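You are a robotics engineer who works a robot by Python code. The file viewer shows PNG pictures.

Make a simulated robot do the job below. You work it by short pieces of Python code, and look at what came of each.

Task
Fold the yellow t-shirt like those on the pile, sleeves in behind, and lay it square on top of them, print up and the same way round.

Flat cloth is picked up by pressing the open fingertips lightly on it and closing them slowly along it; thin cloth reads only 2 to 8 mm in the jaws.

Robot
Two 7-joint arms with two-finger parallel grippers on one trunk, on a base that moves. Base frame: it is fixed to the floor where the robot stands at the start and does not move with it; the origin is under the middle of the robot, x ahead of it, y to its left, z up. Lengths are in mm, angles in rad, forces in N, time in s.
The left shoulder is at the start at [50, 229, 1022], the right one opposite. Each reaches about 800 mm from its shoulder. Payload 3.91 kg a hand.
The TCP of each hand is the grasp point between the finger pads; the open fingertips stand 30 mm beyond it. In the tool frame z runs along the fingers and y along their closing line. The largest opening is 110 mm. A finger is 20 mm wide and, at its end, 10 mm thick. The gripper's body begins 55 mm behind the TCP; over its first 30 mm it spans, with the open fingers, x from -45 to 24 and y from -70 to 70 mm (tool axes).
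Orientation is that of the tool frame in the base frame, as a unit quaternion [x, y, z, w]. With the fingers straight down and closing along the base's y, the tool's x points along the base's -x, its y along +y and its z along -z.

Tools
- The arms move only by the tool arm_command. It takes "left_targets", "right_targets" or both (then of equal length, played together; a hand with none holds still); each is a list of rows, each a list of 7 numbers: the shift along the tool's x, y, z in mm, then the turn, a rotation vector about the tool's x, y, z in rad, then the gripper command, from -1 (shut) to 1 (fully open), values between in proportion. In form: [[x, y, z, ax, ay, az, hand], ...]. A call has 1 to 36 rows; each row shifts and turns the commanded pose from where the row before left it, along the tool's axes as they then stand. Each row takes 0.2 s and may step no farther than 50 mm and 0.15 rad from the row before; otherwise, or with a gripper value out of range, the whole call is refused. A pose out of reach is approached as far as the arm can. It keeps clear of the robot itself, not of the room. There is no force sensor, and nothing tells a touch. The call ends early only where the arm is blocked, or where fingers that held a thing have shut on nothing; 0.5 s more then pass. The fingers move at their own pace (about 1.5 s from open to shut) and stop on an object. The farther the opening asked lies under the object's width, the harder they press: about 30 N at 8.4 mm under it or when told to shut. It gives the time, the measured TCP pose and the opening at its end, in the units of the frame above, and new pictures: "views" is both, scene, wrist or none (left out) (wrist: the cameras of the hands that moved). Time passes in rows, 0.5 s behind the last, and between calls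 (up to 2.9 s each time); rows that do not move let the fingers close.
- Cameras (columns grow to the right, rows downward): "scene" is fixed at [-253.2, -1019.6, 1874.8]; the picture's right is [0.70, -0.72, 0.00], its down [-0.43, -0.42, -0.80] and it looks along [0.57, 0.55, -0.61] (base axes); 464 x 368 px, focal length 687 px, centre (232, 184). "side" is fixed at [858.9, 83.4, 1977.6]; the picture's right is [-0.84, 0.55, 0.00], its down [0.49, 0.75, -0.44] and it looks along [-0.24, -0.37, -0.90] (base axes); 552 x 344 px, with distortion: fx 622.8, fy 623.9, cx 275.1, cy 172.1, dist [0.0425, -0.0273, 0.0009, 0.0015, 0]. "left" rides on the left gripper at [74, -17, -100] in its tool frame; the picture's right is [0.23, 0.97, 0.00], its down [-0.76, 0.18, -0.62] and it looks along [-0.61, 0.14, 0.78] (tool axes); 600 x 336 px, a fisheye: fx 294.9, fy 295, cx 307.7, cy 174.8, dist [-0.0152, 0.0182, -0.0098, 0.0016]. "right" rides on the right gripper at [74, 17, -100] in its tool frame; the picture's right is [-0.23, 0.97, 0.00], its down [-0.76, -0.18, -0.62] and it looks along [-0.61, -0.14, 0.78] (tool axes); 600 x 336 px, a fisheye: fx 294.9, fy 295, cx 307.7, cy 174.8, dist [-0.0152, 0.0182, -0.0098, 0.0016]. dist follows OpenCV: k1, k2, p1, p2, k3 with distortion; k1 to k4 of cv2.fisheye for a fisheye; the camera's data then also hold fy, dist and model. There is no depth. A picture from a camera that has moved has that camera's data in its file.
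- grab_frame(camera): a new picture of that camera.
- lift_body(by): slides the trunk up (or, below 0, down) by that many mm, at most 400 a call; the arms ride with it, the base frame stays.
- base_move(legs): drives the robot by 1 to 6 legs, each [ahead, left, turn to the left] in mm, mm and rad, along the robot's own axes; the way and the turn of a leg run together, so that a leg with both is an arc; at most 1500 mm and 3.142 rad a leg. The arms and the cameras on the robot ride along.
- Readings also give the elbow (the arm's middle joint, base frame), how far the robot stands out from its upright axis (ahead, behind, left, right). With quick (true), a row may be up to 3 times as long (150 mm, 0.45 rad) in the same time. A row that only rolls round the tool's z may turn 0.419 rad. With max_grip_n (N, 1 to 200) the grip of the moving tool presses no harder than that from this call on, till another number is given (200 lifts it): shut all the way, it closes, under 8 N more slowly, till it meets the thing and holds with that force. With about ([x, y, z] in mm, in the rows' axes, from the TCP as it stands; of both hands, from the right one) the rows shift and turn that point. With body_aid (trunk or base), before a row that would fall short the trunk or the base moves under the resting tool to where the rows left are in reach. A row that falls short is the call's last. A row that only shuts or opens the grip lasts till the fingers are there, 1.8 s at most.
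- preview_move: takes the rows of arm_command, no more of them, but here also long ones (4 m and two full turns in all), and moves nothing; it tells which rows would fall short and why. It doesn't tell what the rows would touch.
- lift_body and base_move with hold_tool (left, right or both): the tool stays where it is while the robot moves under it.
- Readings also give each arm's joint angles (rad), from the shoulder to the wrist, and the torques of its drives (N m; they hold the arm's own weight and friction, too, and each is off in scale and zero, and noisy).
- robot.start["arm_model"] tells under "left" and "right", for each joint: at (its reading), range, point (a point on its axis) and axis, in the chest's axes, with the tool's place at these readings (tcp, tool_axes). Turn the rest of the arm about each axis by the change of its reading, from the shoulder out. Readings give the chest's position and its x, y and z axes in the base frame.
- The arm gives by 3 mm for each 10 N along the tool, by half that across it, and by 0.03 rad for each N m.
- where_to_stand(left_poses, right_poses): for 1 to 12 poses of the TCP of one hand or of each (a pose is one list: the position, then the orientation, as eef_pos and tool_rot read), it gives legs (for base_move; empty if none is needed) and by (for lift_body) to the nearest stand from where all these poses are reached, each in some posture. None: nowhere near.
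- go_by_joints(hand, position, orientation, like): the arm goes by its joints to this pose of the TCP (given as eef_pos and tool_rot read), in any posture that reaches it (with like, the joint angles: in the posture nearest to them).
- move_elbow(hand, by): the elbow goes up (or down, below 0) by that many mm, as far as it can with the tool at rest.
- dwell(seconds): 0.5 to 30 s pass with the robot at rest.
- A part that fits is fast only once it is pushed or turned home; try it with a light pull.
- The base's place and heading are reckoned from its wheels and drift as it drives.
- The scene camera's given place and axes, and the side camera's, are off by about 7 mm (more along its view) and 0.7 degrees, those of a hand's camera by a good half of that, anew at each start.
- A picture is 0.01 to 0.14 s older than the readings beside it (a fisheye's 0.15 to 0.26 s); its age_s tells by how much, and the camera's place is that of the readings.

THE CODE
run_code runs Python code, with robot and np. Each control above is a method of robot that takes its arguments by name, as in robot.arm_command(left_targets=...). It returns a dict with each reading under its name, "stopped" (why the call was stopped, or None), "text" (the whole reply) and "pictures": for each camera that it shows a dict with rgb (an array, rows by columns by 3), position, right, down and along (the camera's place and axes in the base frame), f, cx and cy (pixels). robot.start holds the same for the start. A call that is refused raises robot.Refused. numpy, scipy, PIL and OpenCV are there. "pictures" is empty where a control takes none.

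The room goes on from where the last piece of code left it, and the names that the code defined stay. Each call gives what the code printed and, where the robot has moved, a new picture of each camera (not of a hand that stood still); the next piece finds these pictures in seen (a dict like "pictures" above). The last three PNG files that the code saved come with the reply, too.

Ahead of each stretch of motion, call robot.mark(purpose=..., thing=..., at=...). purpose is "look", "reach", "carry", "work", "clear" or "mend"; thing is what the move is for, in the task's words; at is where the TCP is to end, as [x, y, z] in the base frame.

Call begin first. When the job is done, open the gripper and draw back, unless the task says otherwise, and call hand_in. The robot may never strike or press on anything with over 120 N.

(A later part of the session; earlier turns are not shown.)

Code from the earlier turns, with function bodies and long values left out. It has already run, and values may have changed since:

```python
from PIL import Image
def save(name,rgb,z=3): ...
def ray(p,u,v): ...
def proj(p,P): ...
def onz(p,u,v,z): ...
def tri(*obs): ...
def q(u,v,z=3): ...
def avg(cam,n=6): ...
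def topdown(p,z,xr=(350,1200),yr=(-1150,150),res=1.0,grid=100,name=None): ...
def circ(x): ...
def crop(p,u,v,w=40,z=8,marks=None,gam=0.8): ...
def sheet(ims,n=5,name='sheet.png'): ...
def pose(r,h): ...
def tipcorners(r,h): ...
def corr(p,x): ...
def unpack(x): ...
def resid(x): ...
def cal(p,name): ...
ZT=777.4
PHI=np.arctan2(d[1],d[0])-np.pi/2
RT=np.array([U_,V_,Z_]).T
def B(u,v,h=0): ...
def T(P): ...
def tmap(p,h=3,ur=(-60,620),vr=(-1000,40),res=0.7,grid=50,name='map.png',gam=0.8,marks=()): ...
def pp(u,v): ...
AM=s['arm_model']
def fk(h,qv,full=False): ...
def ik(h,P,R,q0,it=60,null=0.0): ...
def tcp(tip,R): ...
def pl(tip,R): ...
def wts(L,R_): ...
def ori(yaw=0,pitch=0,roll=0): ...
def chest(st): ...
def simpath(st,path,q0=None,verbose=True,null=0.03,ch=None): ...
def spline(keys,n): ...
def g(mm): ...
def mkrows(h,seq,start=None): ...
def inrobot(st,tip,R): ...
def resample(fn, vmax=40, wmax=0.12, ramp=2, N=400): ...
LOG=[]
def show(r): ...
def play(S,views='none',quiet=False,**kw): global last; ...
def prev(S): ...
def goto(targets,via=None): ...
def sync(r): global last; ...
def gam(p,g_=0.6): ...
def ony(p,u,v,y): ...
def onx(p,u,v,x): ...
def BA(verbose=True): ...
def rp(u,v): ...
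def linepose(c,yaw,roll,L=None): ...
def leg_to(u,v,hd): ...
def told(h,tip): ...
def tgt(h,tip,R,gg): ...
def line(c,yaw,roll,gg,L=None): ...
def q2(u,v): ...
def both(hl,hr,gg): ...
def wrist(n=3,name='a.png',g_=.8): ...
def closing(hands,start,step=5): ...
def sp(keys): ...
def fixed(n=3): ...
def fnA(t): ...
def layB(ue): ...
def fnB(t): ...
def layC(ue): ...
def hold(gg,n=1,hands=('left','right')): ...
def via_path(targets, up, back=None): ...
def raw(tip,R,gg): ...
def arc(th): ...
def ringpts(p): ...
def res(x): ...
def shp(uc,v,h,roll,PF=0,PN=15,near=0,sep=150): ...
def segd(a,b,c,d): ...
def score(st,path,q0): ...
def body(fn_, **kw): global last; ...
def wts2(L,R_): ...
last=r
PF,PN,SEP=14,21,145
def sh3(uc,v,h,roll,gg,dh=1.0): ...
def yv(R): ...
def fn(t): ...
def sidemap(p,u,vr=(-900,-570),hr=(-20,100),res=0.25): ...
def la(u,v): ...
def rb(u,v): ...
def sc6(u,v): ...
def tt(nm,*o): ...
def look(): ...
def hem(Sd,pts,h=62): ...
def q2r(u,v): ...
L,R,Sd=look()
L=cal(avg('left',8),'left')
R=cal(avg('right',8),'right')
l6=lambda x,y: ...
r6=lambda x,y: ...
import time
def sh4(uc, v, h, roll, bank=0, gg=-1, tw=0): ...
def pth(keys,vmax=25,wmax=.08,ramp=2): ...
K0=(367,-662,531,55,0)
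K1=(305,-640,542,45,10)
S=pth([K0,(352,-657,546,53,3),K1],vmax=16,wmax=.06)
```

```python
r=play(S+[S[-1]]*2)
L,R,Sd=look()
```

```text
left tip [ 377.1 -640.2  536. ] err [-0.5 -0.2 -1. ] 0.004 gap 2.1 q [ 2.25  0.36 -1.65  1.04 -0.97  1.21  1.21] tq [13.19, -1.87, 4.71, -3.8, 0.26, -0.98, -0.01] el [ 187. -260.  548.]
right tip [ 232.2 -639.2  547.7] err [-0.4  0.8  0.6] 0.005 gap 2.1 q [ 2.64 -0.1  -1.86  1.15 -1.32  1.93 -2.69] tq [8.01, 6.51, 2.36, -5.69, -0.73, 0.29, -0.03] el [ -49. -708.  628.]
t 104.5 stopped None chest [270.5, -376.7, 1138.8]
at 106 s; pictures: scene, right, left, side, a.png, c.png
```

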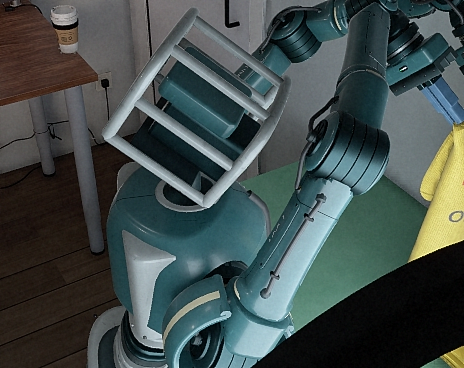

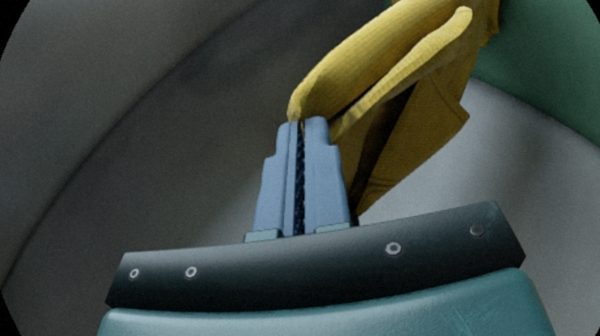

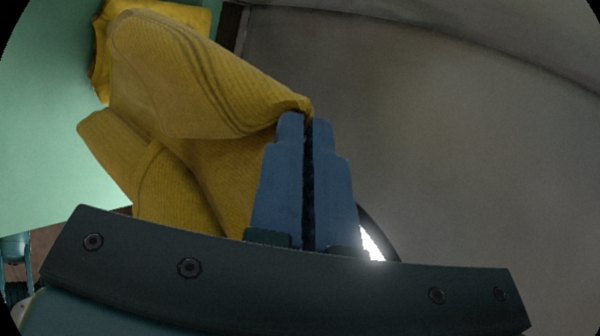

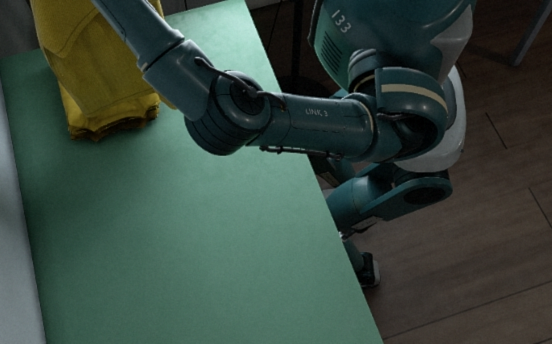

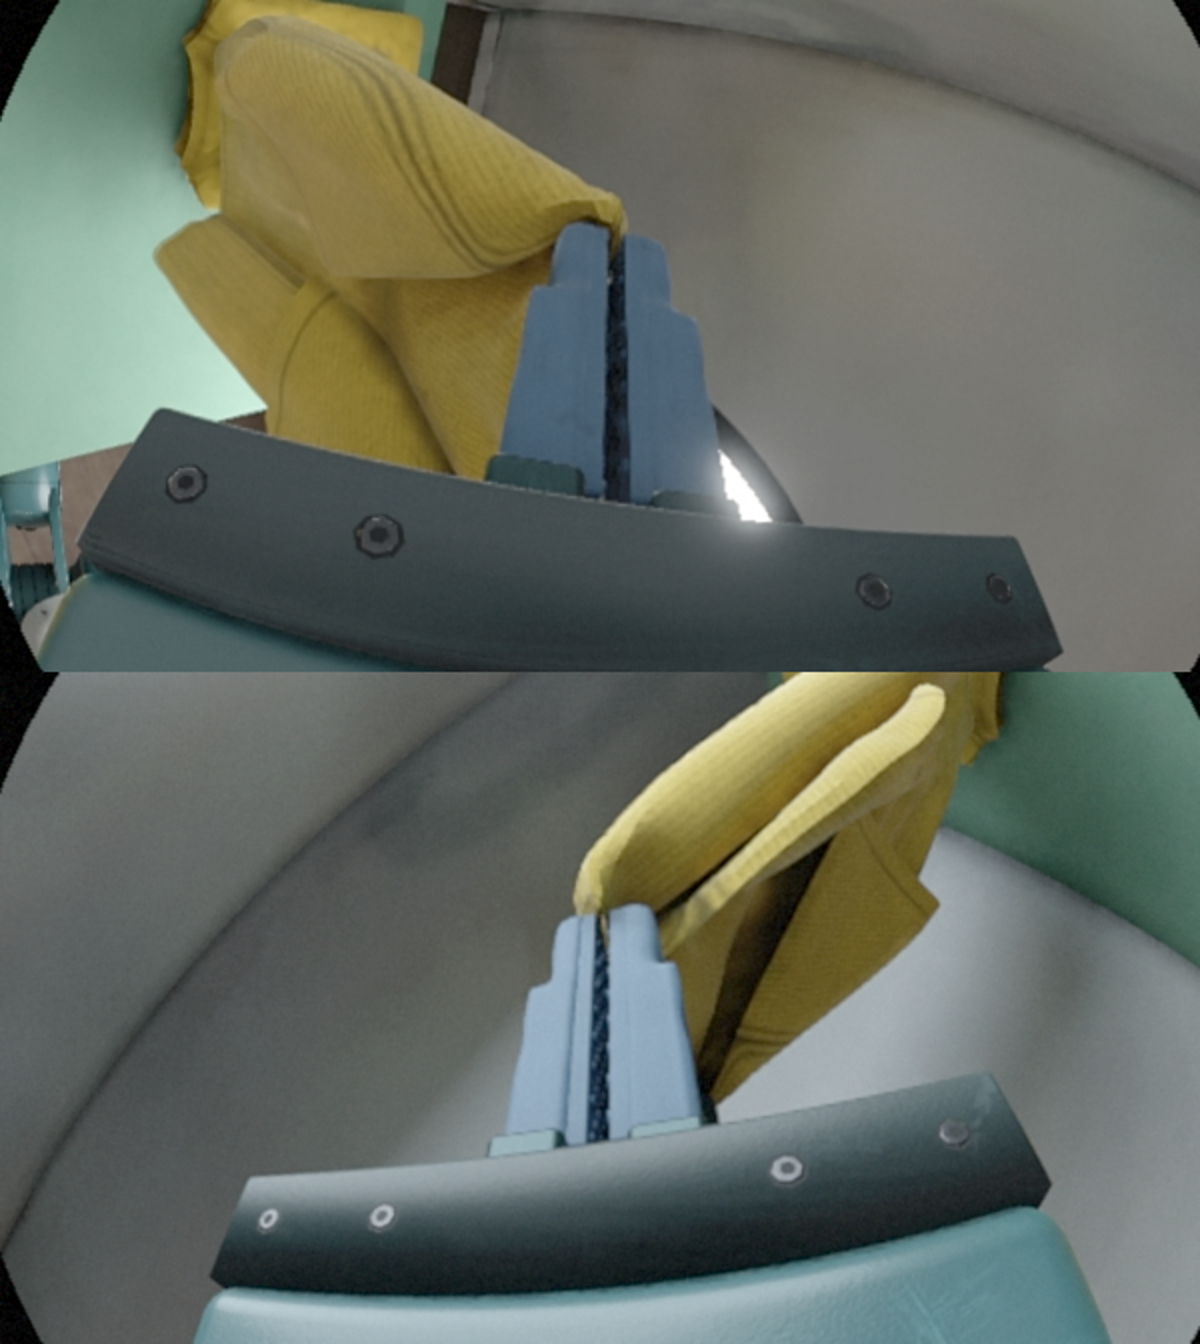

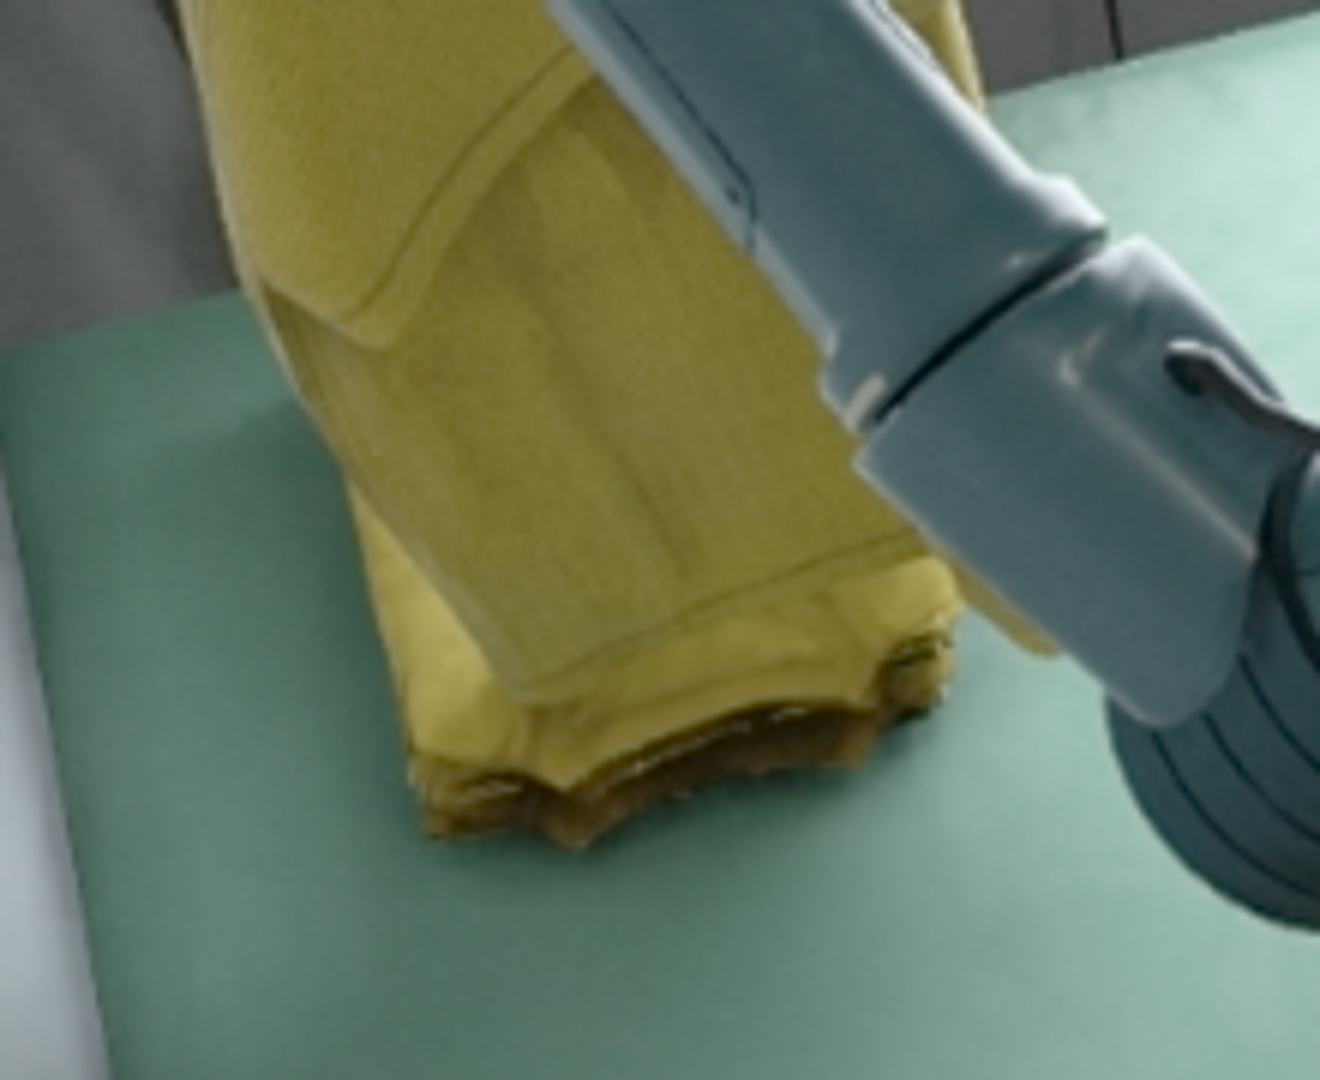

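```python
L,R,Sd=look()
for hh in (70,85,100):
    print(hh,'S',hem(Sd,[(530,702),(700,630),(940,552),(1050,657)],h=hh))
    print(hh,'L',[T(onz(L,p[0]/2,p[1]/2,ZT+hh))[:2].round() for p in [(155,255),(185,225),(218,215),(220,100)]])
for nm,o in dict(nc=[(L,77.5,127.5),(Sd,*sc6(1050,657))],sl=[(R,469,(905-672)/2),(Sd,*sc6(385,345))]).items():
    X,e=tri(*o);print(nm,T(X).round(),e)
sc=cal(avg('scene',5),'scene')
Image.fromarray(gam(sc,.9)[60:368,340:464]).resize((124*5,308*5),Image.BICUBIC).save('s.png')
```

```text
70 S [array([ 417., -632.]), array([ 354., -643.]), array([ 266., -648.]), array([ 239., -593.])]
70 L [array([ 237., -588.]), array([ 261., -619.]), array([ 268., -651.]), array([ 372., -646.])]
85 S [array([ 414., -622.]), array([ 353., -632.]), array([ 266., -637.]), array([ 240., -583.])]
85 L [array([ 241., -587.]), array([ 265., -616.]), array([ 272., -648.]), array([ 374., -643.])]
100 S [array([ 412., -612.]), array([ 351., -622.]), array([ 266., -627.]), array([ 240., -573.])]
100 L [array([ 246., -586.]), array([ 270., -614.]), array([ 276., -645.]), array([ 375., -640.])]
nc [ 239. -588.   78.] [0.2, 0.2]
sl [ 399. -591.  327.] [4.2, 4.2]
at 106 s; pictures: a.png, c.png, s.png
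```

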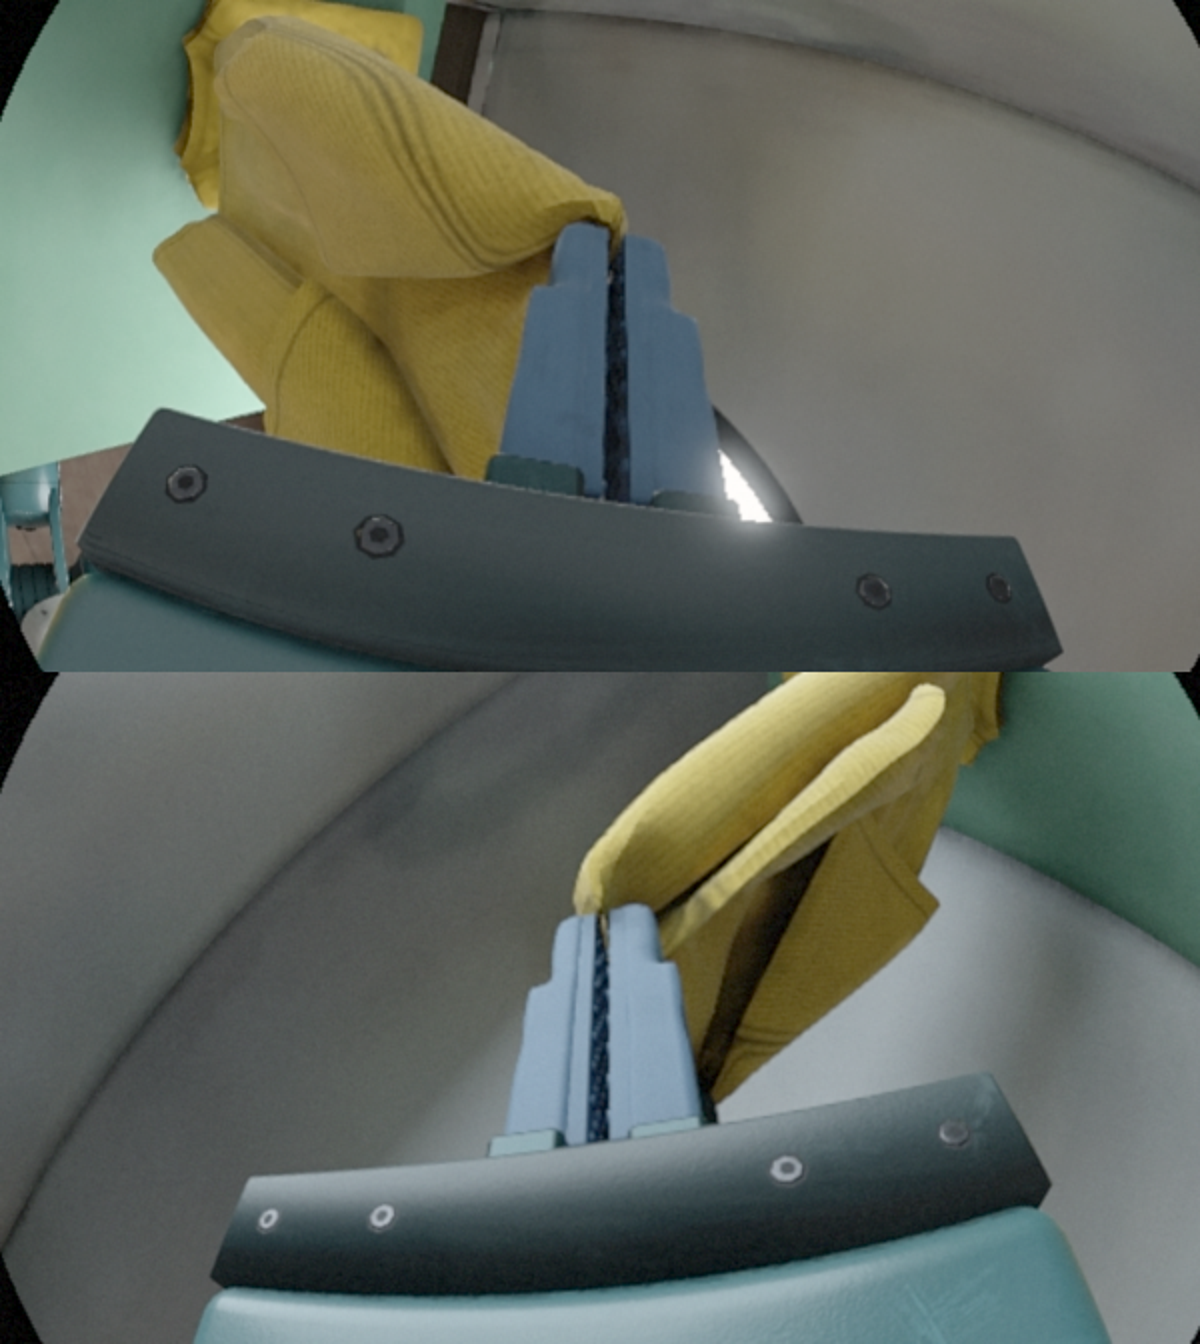

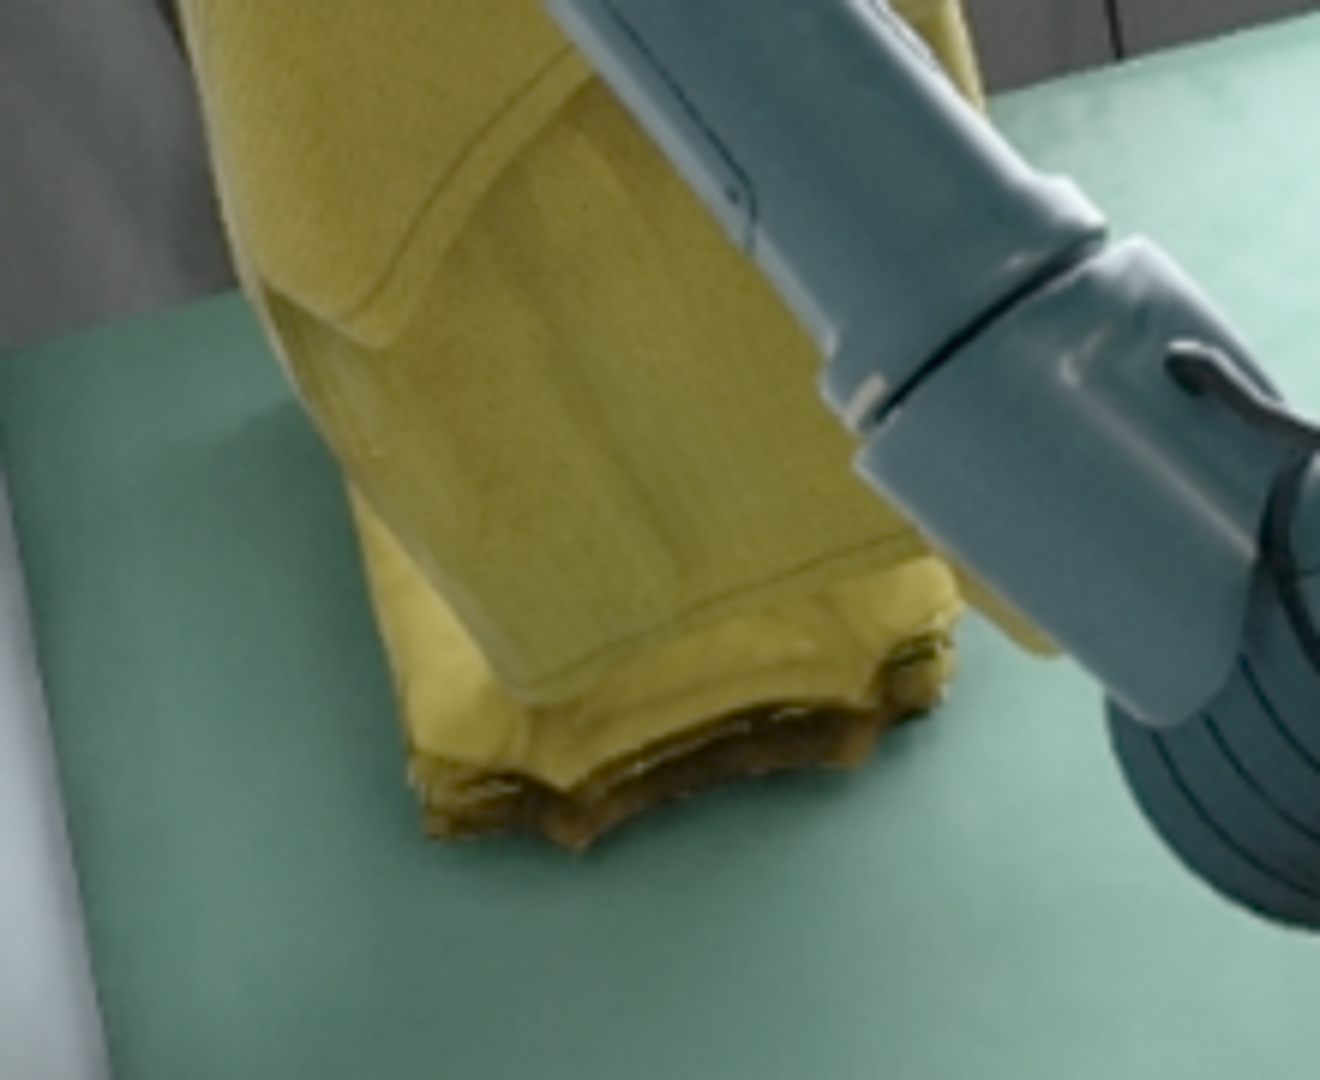

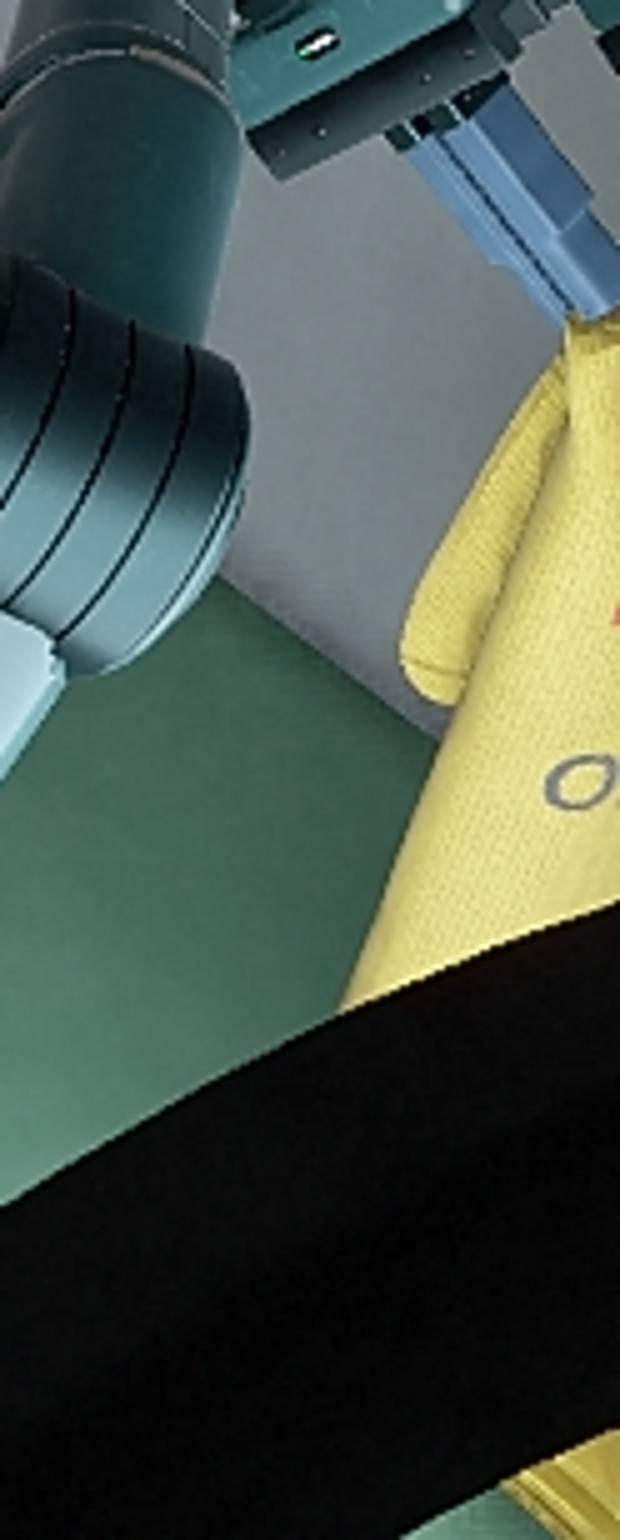

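```python
import os,glob
print([(f,round(time.time()-os.path.getmtime(f))) for f in sorted(glob.glob('*.png'),key=os.path.getmtime)])
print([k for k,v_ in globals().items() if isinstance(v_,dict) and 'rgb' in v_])
p0=cal(robot.start['pictures']['side'],'side')
_=tmap(p0,h=3,res=0.8,name='m0.png')
Sd8=cal(avg('side',12),'side')
x=Sd8['rgb'][0:140,20:200].astype(float).mean(2);x=np.clip((x-25)/55,0,1)
Image.fromarray((x*255).astype(np.uint8)).resize((180*7,140*7),Image.BICUBIC).save('c2.png')
L8=cal(avg('left',12),'left');x=L8['rgb'][0:240,50:290].astype(float)[...,:2].mean(2);lo,hi=np.percentile(x[40:200,60:200],[1,99]);x=np.clip((x-lo)/(hi-lo),0,1)
Image.fromarray((x*255).astype(np.uint8)).resize((240*5,240*5),Image.BICUBIC).save('l.png')
```

```text
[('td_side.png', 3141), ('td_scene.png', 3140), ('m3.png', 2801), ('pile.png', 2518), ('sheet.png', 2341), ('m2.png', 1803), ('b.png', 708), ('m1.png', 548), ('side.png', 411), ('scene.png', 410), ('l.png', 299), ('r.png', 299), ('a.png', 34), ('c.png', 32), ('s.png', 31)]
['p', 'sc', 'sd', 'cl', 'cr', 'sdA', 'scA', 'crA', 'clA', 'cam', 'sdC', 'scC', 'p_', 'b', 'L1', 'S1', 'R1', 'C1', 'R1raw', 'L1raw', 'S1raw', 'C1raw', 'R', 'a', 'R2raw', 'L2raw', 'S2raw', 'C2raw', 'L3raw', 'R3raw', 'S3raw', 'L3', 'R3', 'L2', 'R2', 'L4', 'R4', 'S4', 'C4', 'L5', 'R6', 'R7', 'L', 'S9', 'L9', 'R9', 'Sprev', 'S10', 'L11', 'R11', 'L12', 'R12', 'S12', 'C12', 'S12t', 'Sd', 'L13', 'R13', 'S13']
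at 106 s; pictures: m0.png, c2.png, l.png
```

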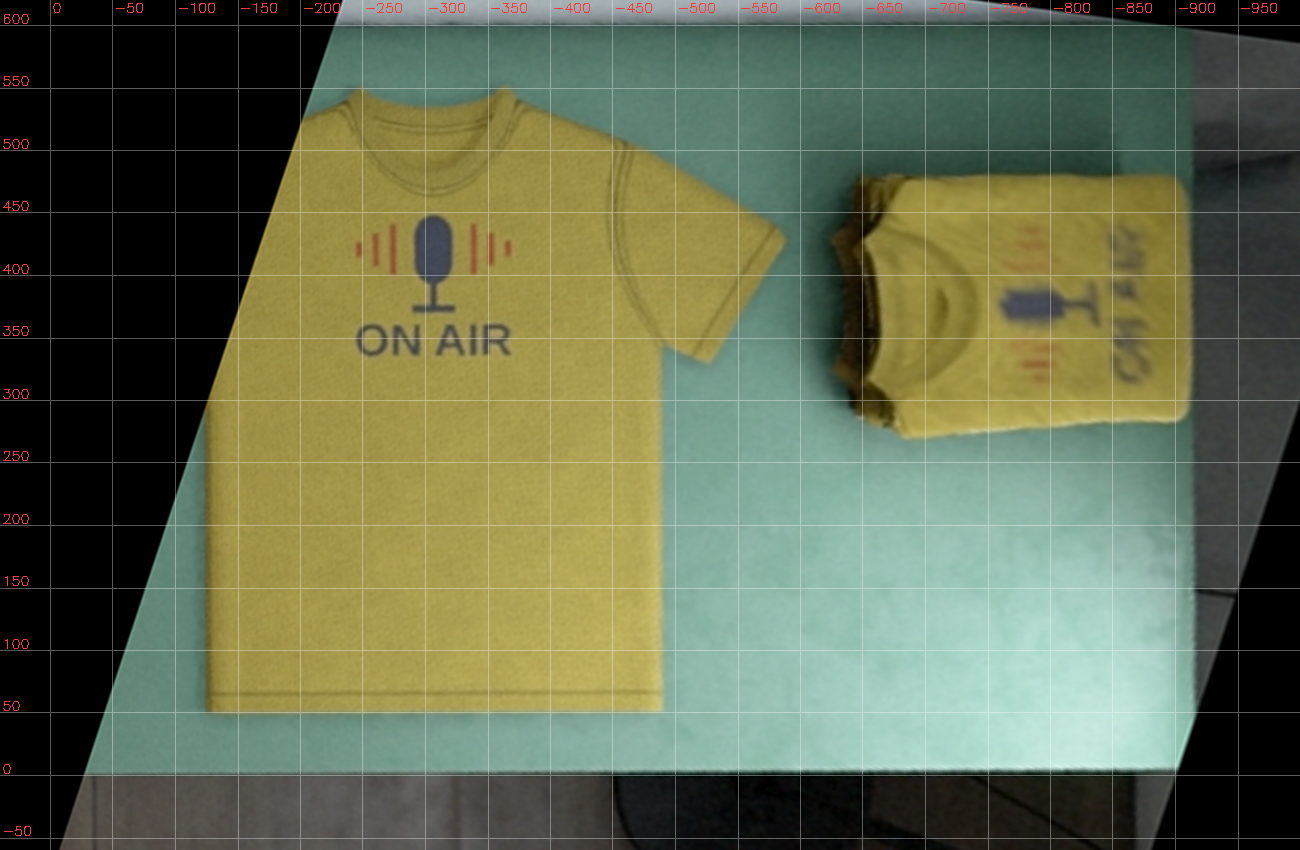

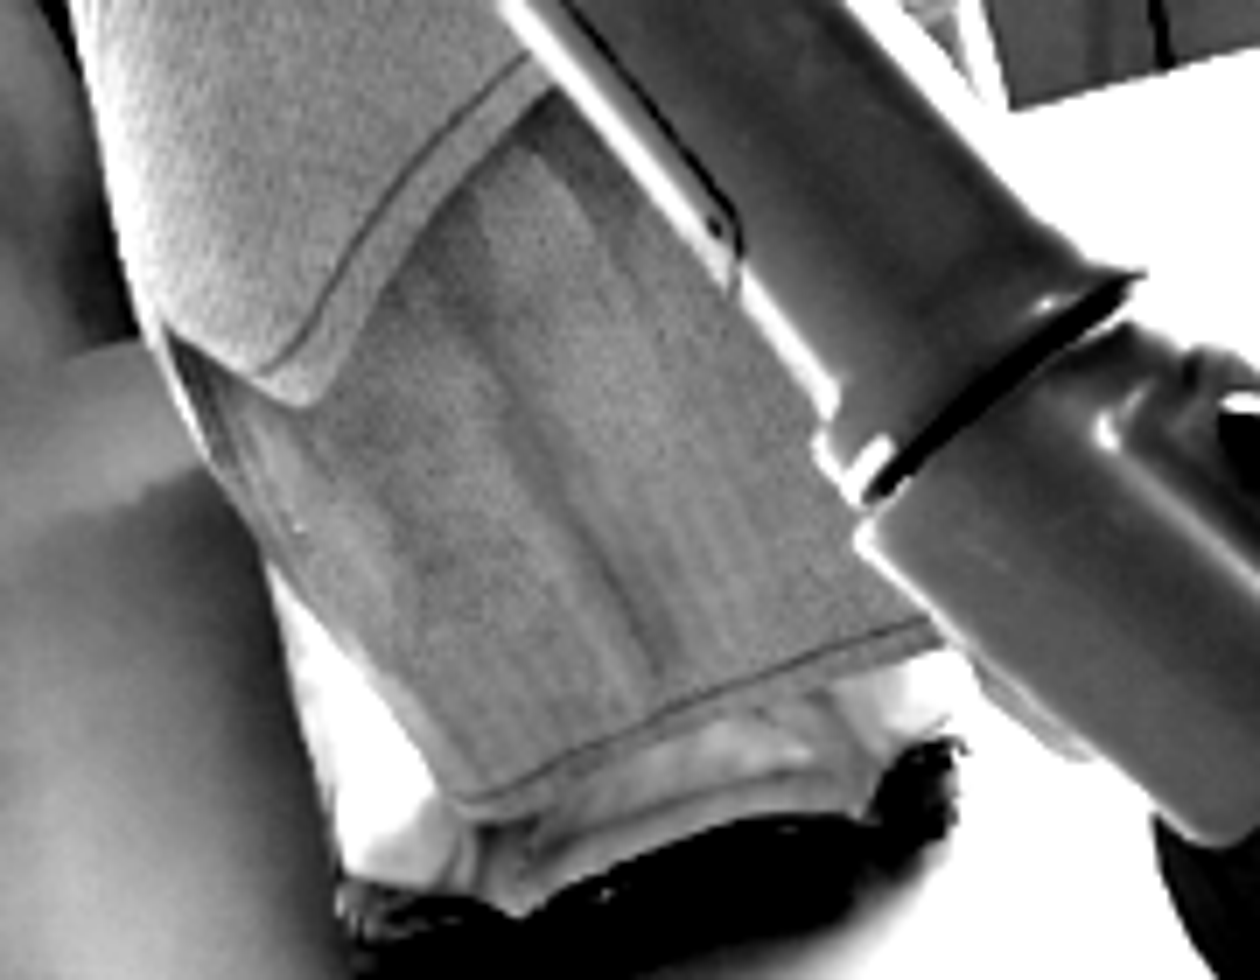

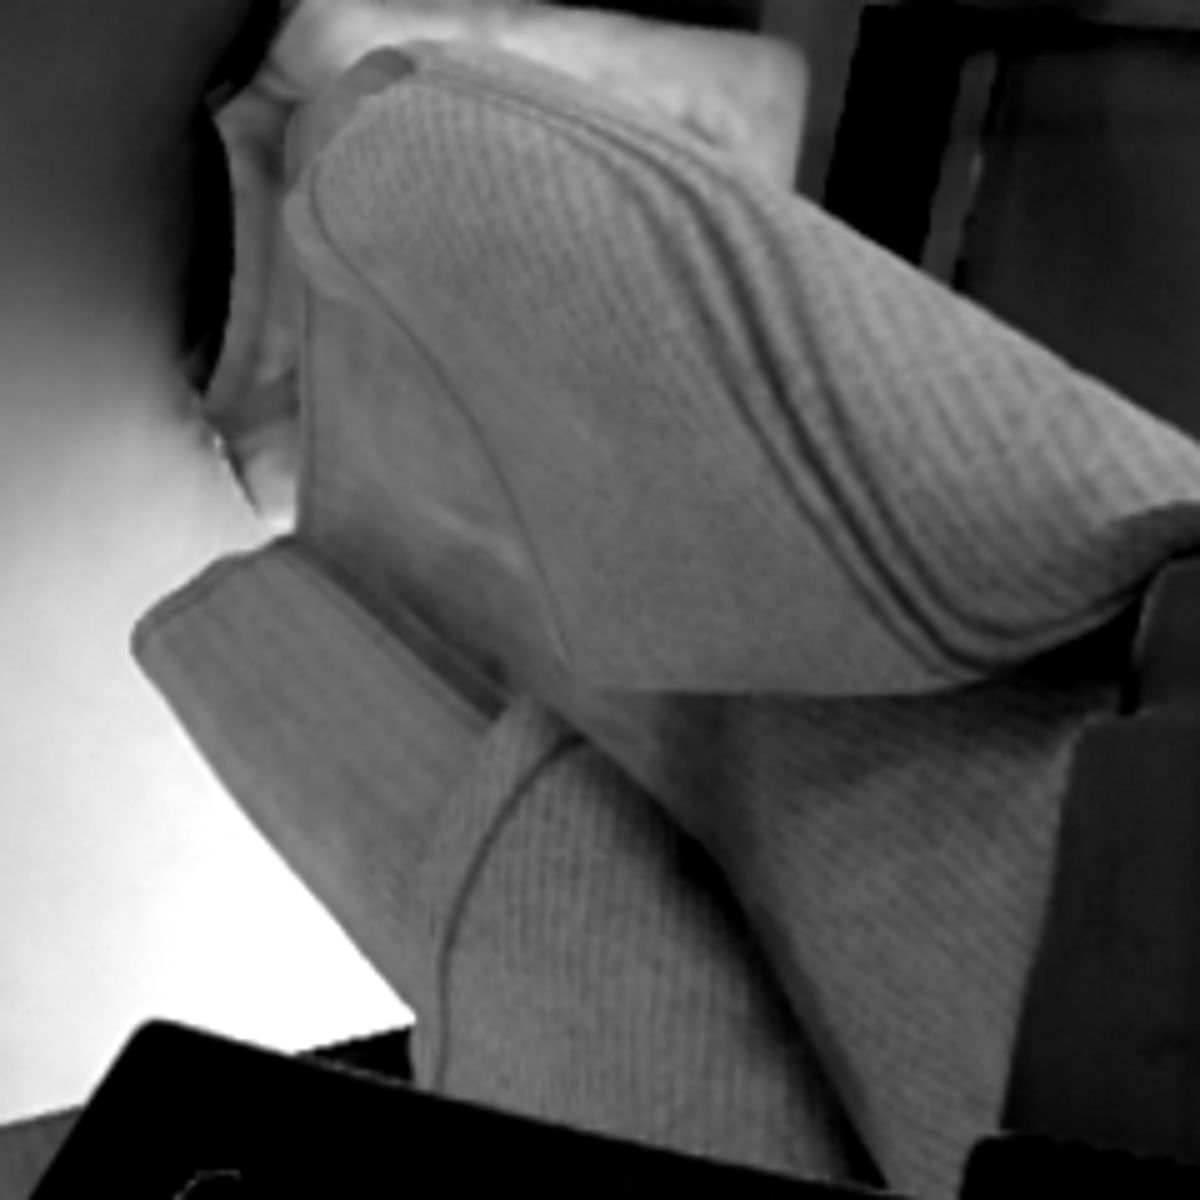

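```python
def stand(r):
    c=np.array(r['chest position']);ax=np.array(r['chest axes'])[0];t=T(c)
    return (round(t[0]),round(t[1]),round(np.degrees(np.arctan2(ax[1],ax[0])-PHI),1),round(c[2]))
for r in LOG:
    s=f"{r['time']:.0f} {stand(r)} "
    for h in('left','right'):
        p_,R_=pose(r,h);s+=f"| {T(p_+30*R_[:,2]).round().astype(int)} z{(R_[:,2]@RT).round(2)} y{(R_[:,1]@RT).round(1)} g{r[h+'_finger_gap']} q{np.round(r[h+'_joint angles'],1)}"
    print(s)
print({k:v_ for k,v_ in last.items() if 'stand' in k or 'out' in k})
print(np.round(AM['left']['range'],2).tolist(),np.round(AM['right']['range'],2).tolist())
```

```text
5 (-543, -181, np.float64(15.4), 1022) | [-274  -90  191] z[-0.18  0.01 -0.98] y[-0. -1. -0.] g50.1 q[ 2.6  0.2 -2.1  1.9 -0.4  1.3  0.8]| [-125 -422  222] z[ 0. -0. -1.] y[-0.3  1.  -0. ] g110.1 q[-0.1  2.1  0.5  2.  -1.   1.7 -2.5]
14 (-179, -374, np.float64(5.3), 1021) | [  55 -398   35] z[-0.17 -0.   -0.98] y[ 0. -1.  0.] g50.1 q[ 2.5 -0.2 -2.2  2.  -0.4  0.7  1.2]| [ 504 -390   35] z[ 0.37  0.   -0.93] y[-0.  1.  0.] g49.5 q[ 1.6  0.1 -1.8  0.9 -1.7  1.2 -2.3]
16 (-180, -374, np.float64(5.3), 1021) | [  55 -398    6] z[-0.17 -0.   -0.99] y[-0. -1.  0.] g50.1 q[ 2.4 -0.2 -2.2  2.  -0.6  0.7  1.3]| [ 505 -389    7] z[ 0.38 -0.   -0.93] y[ 0.  1. -0.] g49.5 q[ 1.6  0.1 -1.8  0.9 -1.7  1.2 -2.3]
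24 (-180, -374, np.float64(5.3), 1021) | [  55 -398    6] z[-0.17  0.   -0.98] y[ 0. -1. -0.] g6.6 q[ 2.4 -0.2 -2.2  2.  -0.6  0.7  1.3]| [ 505 -389    7] z[ 0.38  0.   -0.92] y[-0.  1.  0.] g3.9 q[ 1.6  0.1 -1.8  0.9 -1.7  1.2 -2.2]
26 (-180, -374, np.float64(5.3), 1021) | [  54 -373  110] z[-0.17  0.   -0.98] y[ 0. -1. -0.] g3.6 q[ 2.6  0.  -2.1  2.1 -0.5  1.   1.2]| [ 506 -366  110] z[ 0.38 -0.01 -0.93] y[ 0.  1. -0.] g3.9 q[ 1.8  0.  -1.7  0.7 -1.6  1.3 -2.3]
35 (-179, -374, np.float64(5.3), 1212) | [ 36 -67 385] z[-0.31  0.17 -0.94] y[-0.9  0.   0.3] g3.6 q[ 2.5  1.1 -2.   2.2 -0.8  2.  -0.6]| [  42 -513  388] z[-0.29 -0.37 -0.88] y[ 0.9  0.  -0.3] g3.6 q[ 2.5  0.5 -2.   2.2 -0.5  1.7 -0.2]
39 (-179, -374, np.float64(5.3), 1212) | [271 -66 184] z[-0.17  0.17 -0.97] y[-1.  -0.   0.2] g3.6 q[ 1.9  0.7 -2.1  1.6 -1.3  1.5 -0.9]| [ 277 -510  186] z[-0.17 -0.38 -0.91] y[ 1.   0.  -0.2] g3.6 q[ 1.9  0.3 -2.2  1.6 -1.2  1.5 -0.5]
46 (-179, -374, np.float64(5.3), 1062) | [450 -65  20] z[-0.    0.17 -0.99] y[-1. -0.  0.] g3.6 q[ 1.6  0.2 -2.   0.4 -1.3  1.4 -1.4]| [ 456 -507   22] z[-0.   -0.37 -0.93] y[ 1.  0. -0.] g3.6 q[ 1.6  0.  -2.2  0.6 -1.3  1.5 -1. ]
50 (-179, -374, np.float64(5.2), 1061) | [219 -69  56] z[-0.  0. -1.] y[-1. -0.  0.] g35.4 q[ 2.   1.  -2.1  1.9 -1.4  1.3 -0.8]| [ 133 -418   59] z[-0.  0. -1.] y[ 1.  0. -0.] g35.7 q[ 2.   0.4 -2.   2.2 -1.4  1.1  0.2]
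52 (-180, -375, np.float64(5.3), 1061) | [208 -66   5] z[ 0.06 -0.   -1.  ] y[-1.  -0.  -0.1] g35.7 q[ 1.9  1.1 -2.1  2.  -1.6  1.2 -0.7]| [ 120 -422    3] z[ 0.06 -0.   -1.  ] y[1.  0.  0.1] g35.4 q[ 1.9  0.4 -2.1  2.3 -1.7  1.   0.4]
54 (-180, -375, np.float64(5.3), 1060) | [223 -66   6] z[ 0.07 -0.   -1.  ] y[-1.   0.  -0.1] g2.7 q[ 1.8  1.  -2.1  2.  -1.6  1.2 -0.7]| [ 135 -423    3] z[ 0.07  0.   -1.  ] y[1.  0.  0.1] g3.0 q[ 1.9  0.4 -2.2  2.3 -1.7  1.   0.3]
58 (-180, -374, np.float64(5.3), 1061) | [318 -66  45] z[-0.38 -0.   -0.93] y[-0.9 -0.   0.4] g2.4 q[ 1.7  0.5 -2.   1.  -1.1  1.7 -1.2]| [ 395 -422   94] z[-0.12  0.   -0.99] y[ 1.  -0.  -0.1] g3.0 q[ 1.8  0.2 -1.9  1.  -1.1  1.5 -0.8]
60 (-180, -374, np.float64(5.3), 1061) | [329 -66  22] z[-0.42  0.   -0.91] y[-0.9 -0.   0.4] g2.4 q[ 1.6  0.4 -2.   0.8 -1.1  1.7 -1.3]| [ 421 -422   30] z[-0.14  0.   -0.99] y[ 1.   0.  -0.1] g3.0 q[ 1.6  0.1 -2.   0.7 -1.2  1.5 -0.9]
61 (-180, -374, np.float64(5.3), 1061) | [361 -66  58] z[-0.17 -0.   -0.98] y[-1.   0.   0.2] g39.9 q[ 1.8  0.5 -2.   1.  -1.2  1.5 -1.2]| [ 451 -422   66] z[ 0. -0. -1.] y[1. 0. 0.] g40.2 q[ 1.7  0.1 -2.   0.7 -1.2  1.4 -0.9]
68 (-179, -374, np.float64(5.2), 1231) | [ 378 -129  129] z[ 0.08  0.12 -0.99] y[ 0.5 -0.9 -0.1] g39.9 q[ 1.7  0.4 -2.2  1.2 -1.4  1.1  1.2]| [ 248 -202  129] z[ 0.24  0.21 -0.95] y[-0.5  0.9  0.1] g40.2 q[ 1.7 -0.1 -2.1  1.5 -1.7  0.9 -1.8]
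81 (-183, -472, np.float64(-18.8), 1032) | [ 455 -521    9] z[ 0.25  0.1  -0.96] y[-0.  -1.  -0.1] g43.5 q[ 1.8  0.3 -2.1  1.1 -1.4  1.2  1.1]| [ 310 -520    7] z[ 0.36  0.1  -0.93] y[-0.   1.   0.1] g44.4 q[ 1.8 -0.  -2.   1.5 -1.7  1.  -1.9]
83 (-183, -472, np.float64(-18.8), 1032) | [ 455 -501    9] z[ 0.24  0.21 -0.95] y[-0.  -1.  -0.2] g2.4 q[ 1.8  0.2 -2.2  1.1 -1.4  1.3  1.1]| [ 310 -501    8] z[ 0.36  0.19 -0.91] y[-0.   1.   0.2] g2.4 q[ 1.8  0.  -1.9  1.5 -1.7  0.9 -1.9]
86 (-182, -472, np.float64(-18.8), 1032) | [ 445 -536  150] z[ 0.24 -0.16 -0.96] y[-0.  -1.   0.2] g2.4 q[ 2.   0.4 -2.   1.3 -1.3  1.2  1.1]| [ 301 -535  150] z[ 0.36 -0.16 -0.92] y[-0.   1.  -0.2] g2.4 q[ 2.1 -0.1 -1.8  1.4 -1.4  1.4 -2. ]
89 (-182, -473, np.float64(-18.8), 1032) | [ 439 -673  451] z[ 0.24 -0.82 -0.51] y[-0.  -0.5  0.8] g2.4 q[ 2.1  0.2 -1.5  0.7 -0.9  1.1  1. ]| [ 294 -671  452] z[ 0.36 -0.79 -0.49] y[-0.   0.5 -0.9] g2.4 q[ 2.5 -0.2 -2.   0.9 -1.6  1.9 -2.9]
92 (-183, -473, np.float64(-18.8), 1032) | [ 441 -776  416] z[ 0.24 -0.92 -0.32] y[ 0.  -0.3  0.9] g2.4 q[ 2.   0.1 -1.5  0.7 -0.9  0.8  1. ]| [ 297 -775  417] z[ 0.36 -0.88 -0.3 ] y[ 0.   0.3 -0.9] g2.4 q[ 2.5  0.  -2.1  1.4 -1.7  1.8 -2.8]
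94 (-182, -472, np.float64(-18.8), 1032) | [ 441 -807  422] z[ 0.25 -0.93 -0.28] y[-0.  -0.3  1. ] g2.4 q[ 1.9 -0.1 -1.4  0.5 -0.9  0.8  0.9]| [ 297 -806  424] z[ 0.36 -0.89 -0.27] y[ 0.   0.3 -1. ] g2.4 q[ 2.5  0.1 -2.2  1.4 -1.8  1.7 -2.8]
102 (-182, -473, np.float64(-18.8), 1138) | [ 439 -663  531] z[ 0.24 -0.8  -0.56] y[-0.  -0.6  0.8] g2.4 q[ 2.1  0.3 -1.6  0.8 -0.9  1.1  1. ]| [ 294 -661  532] z[ 0.36 -0.77 -0.53] y[ 0.   0.6 -0.8] g2.4 q[ 2.5 -0.2 -1.9  1.  -1.5  1.9 -2.8]
104 (-183, -473, np.float64(-18.8), 1139) | [ 377 -640  536] z[ 0.25 -0.69 -0.69] y[ 0.  -0.7  0.7] g2.1 q[ 2.3  0.4 -1.7  1.  -1.   1.2  1.2]| [ 232 -639  548] z[ 0.36 -0.66 -0.66] y[-0.   0.7 -0.7] g2.1 q[ 2.6 -0.1 -1.9  1.2 -1.3  1.9 -2.7]
{"left joints allow a turn about the tool's z of": [4.189, -1.92], "right joints allow a turn about the tool's z of": [2.967, -0.175], 'stands out': [600.0, 300.0, 390.0, 300.0]}
[[-1.15, 2.97], [-0.4, 2.57], [-2.57, 2.57], [0.03, 2.51], [-2.86, 2.86], [-2.01, 2.01], [-3.0, 3.0]] [[-1.15, 2.97], [-0.4, 2.57], [-2.57, 2.57], [0.03, 2.51], [-2.86, 2.86], [-2.01, 2.01], [-3.0, 3.0]]
at 106 s; pictures: none, as the robot has not moved
```

View /tmp/m1.png

```text
The path /tmp/m1.png does not exist. Please provide a valid path.
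```

```python
sc0=cal(robot.start['pictures']['scene'],'scene');save('s.png',gam(sc0,.75),3)
for px in [(255,176),(215,183),(130,160),(97,254),(48,175)]: print(px,T(onz(sc0,*px,0))[:2].round())
q0={h:np.array(last[h+'_joint angles']) for h in('left','right')}
UC=310
def P_(v,h,roll,pf=10,pn=18): return shp(UC,v,h,roll,pf,pn,sep=145)
def dens(keys,n=3):
    f=sp(keys);return [P_(*f(t)) for t in np.linspace(0,1,n*(len(keys)-1)+1)]
lay=[(-130,500,20),(-55,470,-10),(-110,380,-22),(-250,240,-28),(-400,100,-28),(-497,12,-20)]
fold=[(-497,60,-15),(-300,90,0),(-60,50,6),(-60,8,6),(-110,110,0),(-290,210,-25),(-460,130,-45),(-520,30,-30),(-520,10,-6),(-470,150,10),(-450,320,30)]
res=[]
for v0 in(-200,-260,-320):
  for hd in(-10,0,10):
    a1=score((-180,v0,hd,1139),dens(lay,2),q0);a2=score((-180,v0,hd,1139),dens(fold,2),q0);a3=score((-180,v0,hd,1040),dens(fold,2),q0)
    print(v0,hd,a1,a2,a3)
```

```text
(255, 176) [874. 878.]
(215, 183) [690. 925.]
(130, 160) [ 433. 1286.]
(97, 254) [ 54. 759.]
(48, 175) [  61. 1369.]
-200 -10 (255, 611, np.float64(0.02), -721, 123) (329, 611, np.float64(0.02), -731, 56) (1080, 611, np.float64(0.02), -737, 16)
-200 0 (355, 611, np.float64(0.02), -727, 105) (466, 611, np.float64(0.02), -737, 56) (401, 611, np.float64(0.02), -739, 130)
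-200 10 (466, 611, np.float64(0.02), -724, 89) (650, 611, np.float64(0.02), -727, 11) (517, 611, np.float64(0.02), -727, 38)
-260 -10 (214, 611, np.float64(0.02), -760, 122) (257, 611, np.float64(0.02), -781, 99) (1202, 611, np.float64(0.02), -789, 40)
-260 0 (297, 611, np.float64(0.02), -771, 104) (376, 611, np.float64(0.02), -792, 119) (1208, 611, np.float64(0.02), -796, 19)
-260 10 (399, 611, np.float64(0.02), -773, 88) (478, 611, np.float64(0.02), -786, 12) (464, 611, np.float64(0.02), -787, 74)
-320 -10 (1074, 611, np.float64(0.02), -469, 243) (267, 611, np.float64(0.02), -826, 134) (1201, 611, np.float64(0.02), -836, 85)
-320 0 (266, 611, np.float64(0.02), -801, 103) (320, 611, np.float64(0.02), -840, 114) (1172, 611, np.float64(0.02), -846, 23)
-320 10 (1219, 611, np.float64(0.02), -459, 54) (426, 611, np.float64(0.02), -839, 94) (408, 611, np.float64(0.02), -844, 85)
at 106 s; pictures: s.png
```

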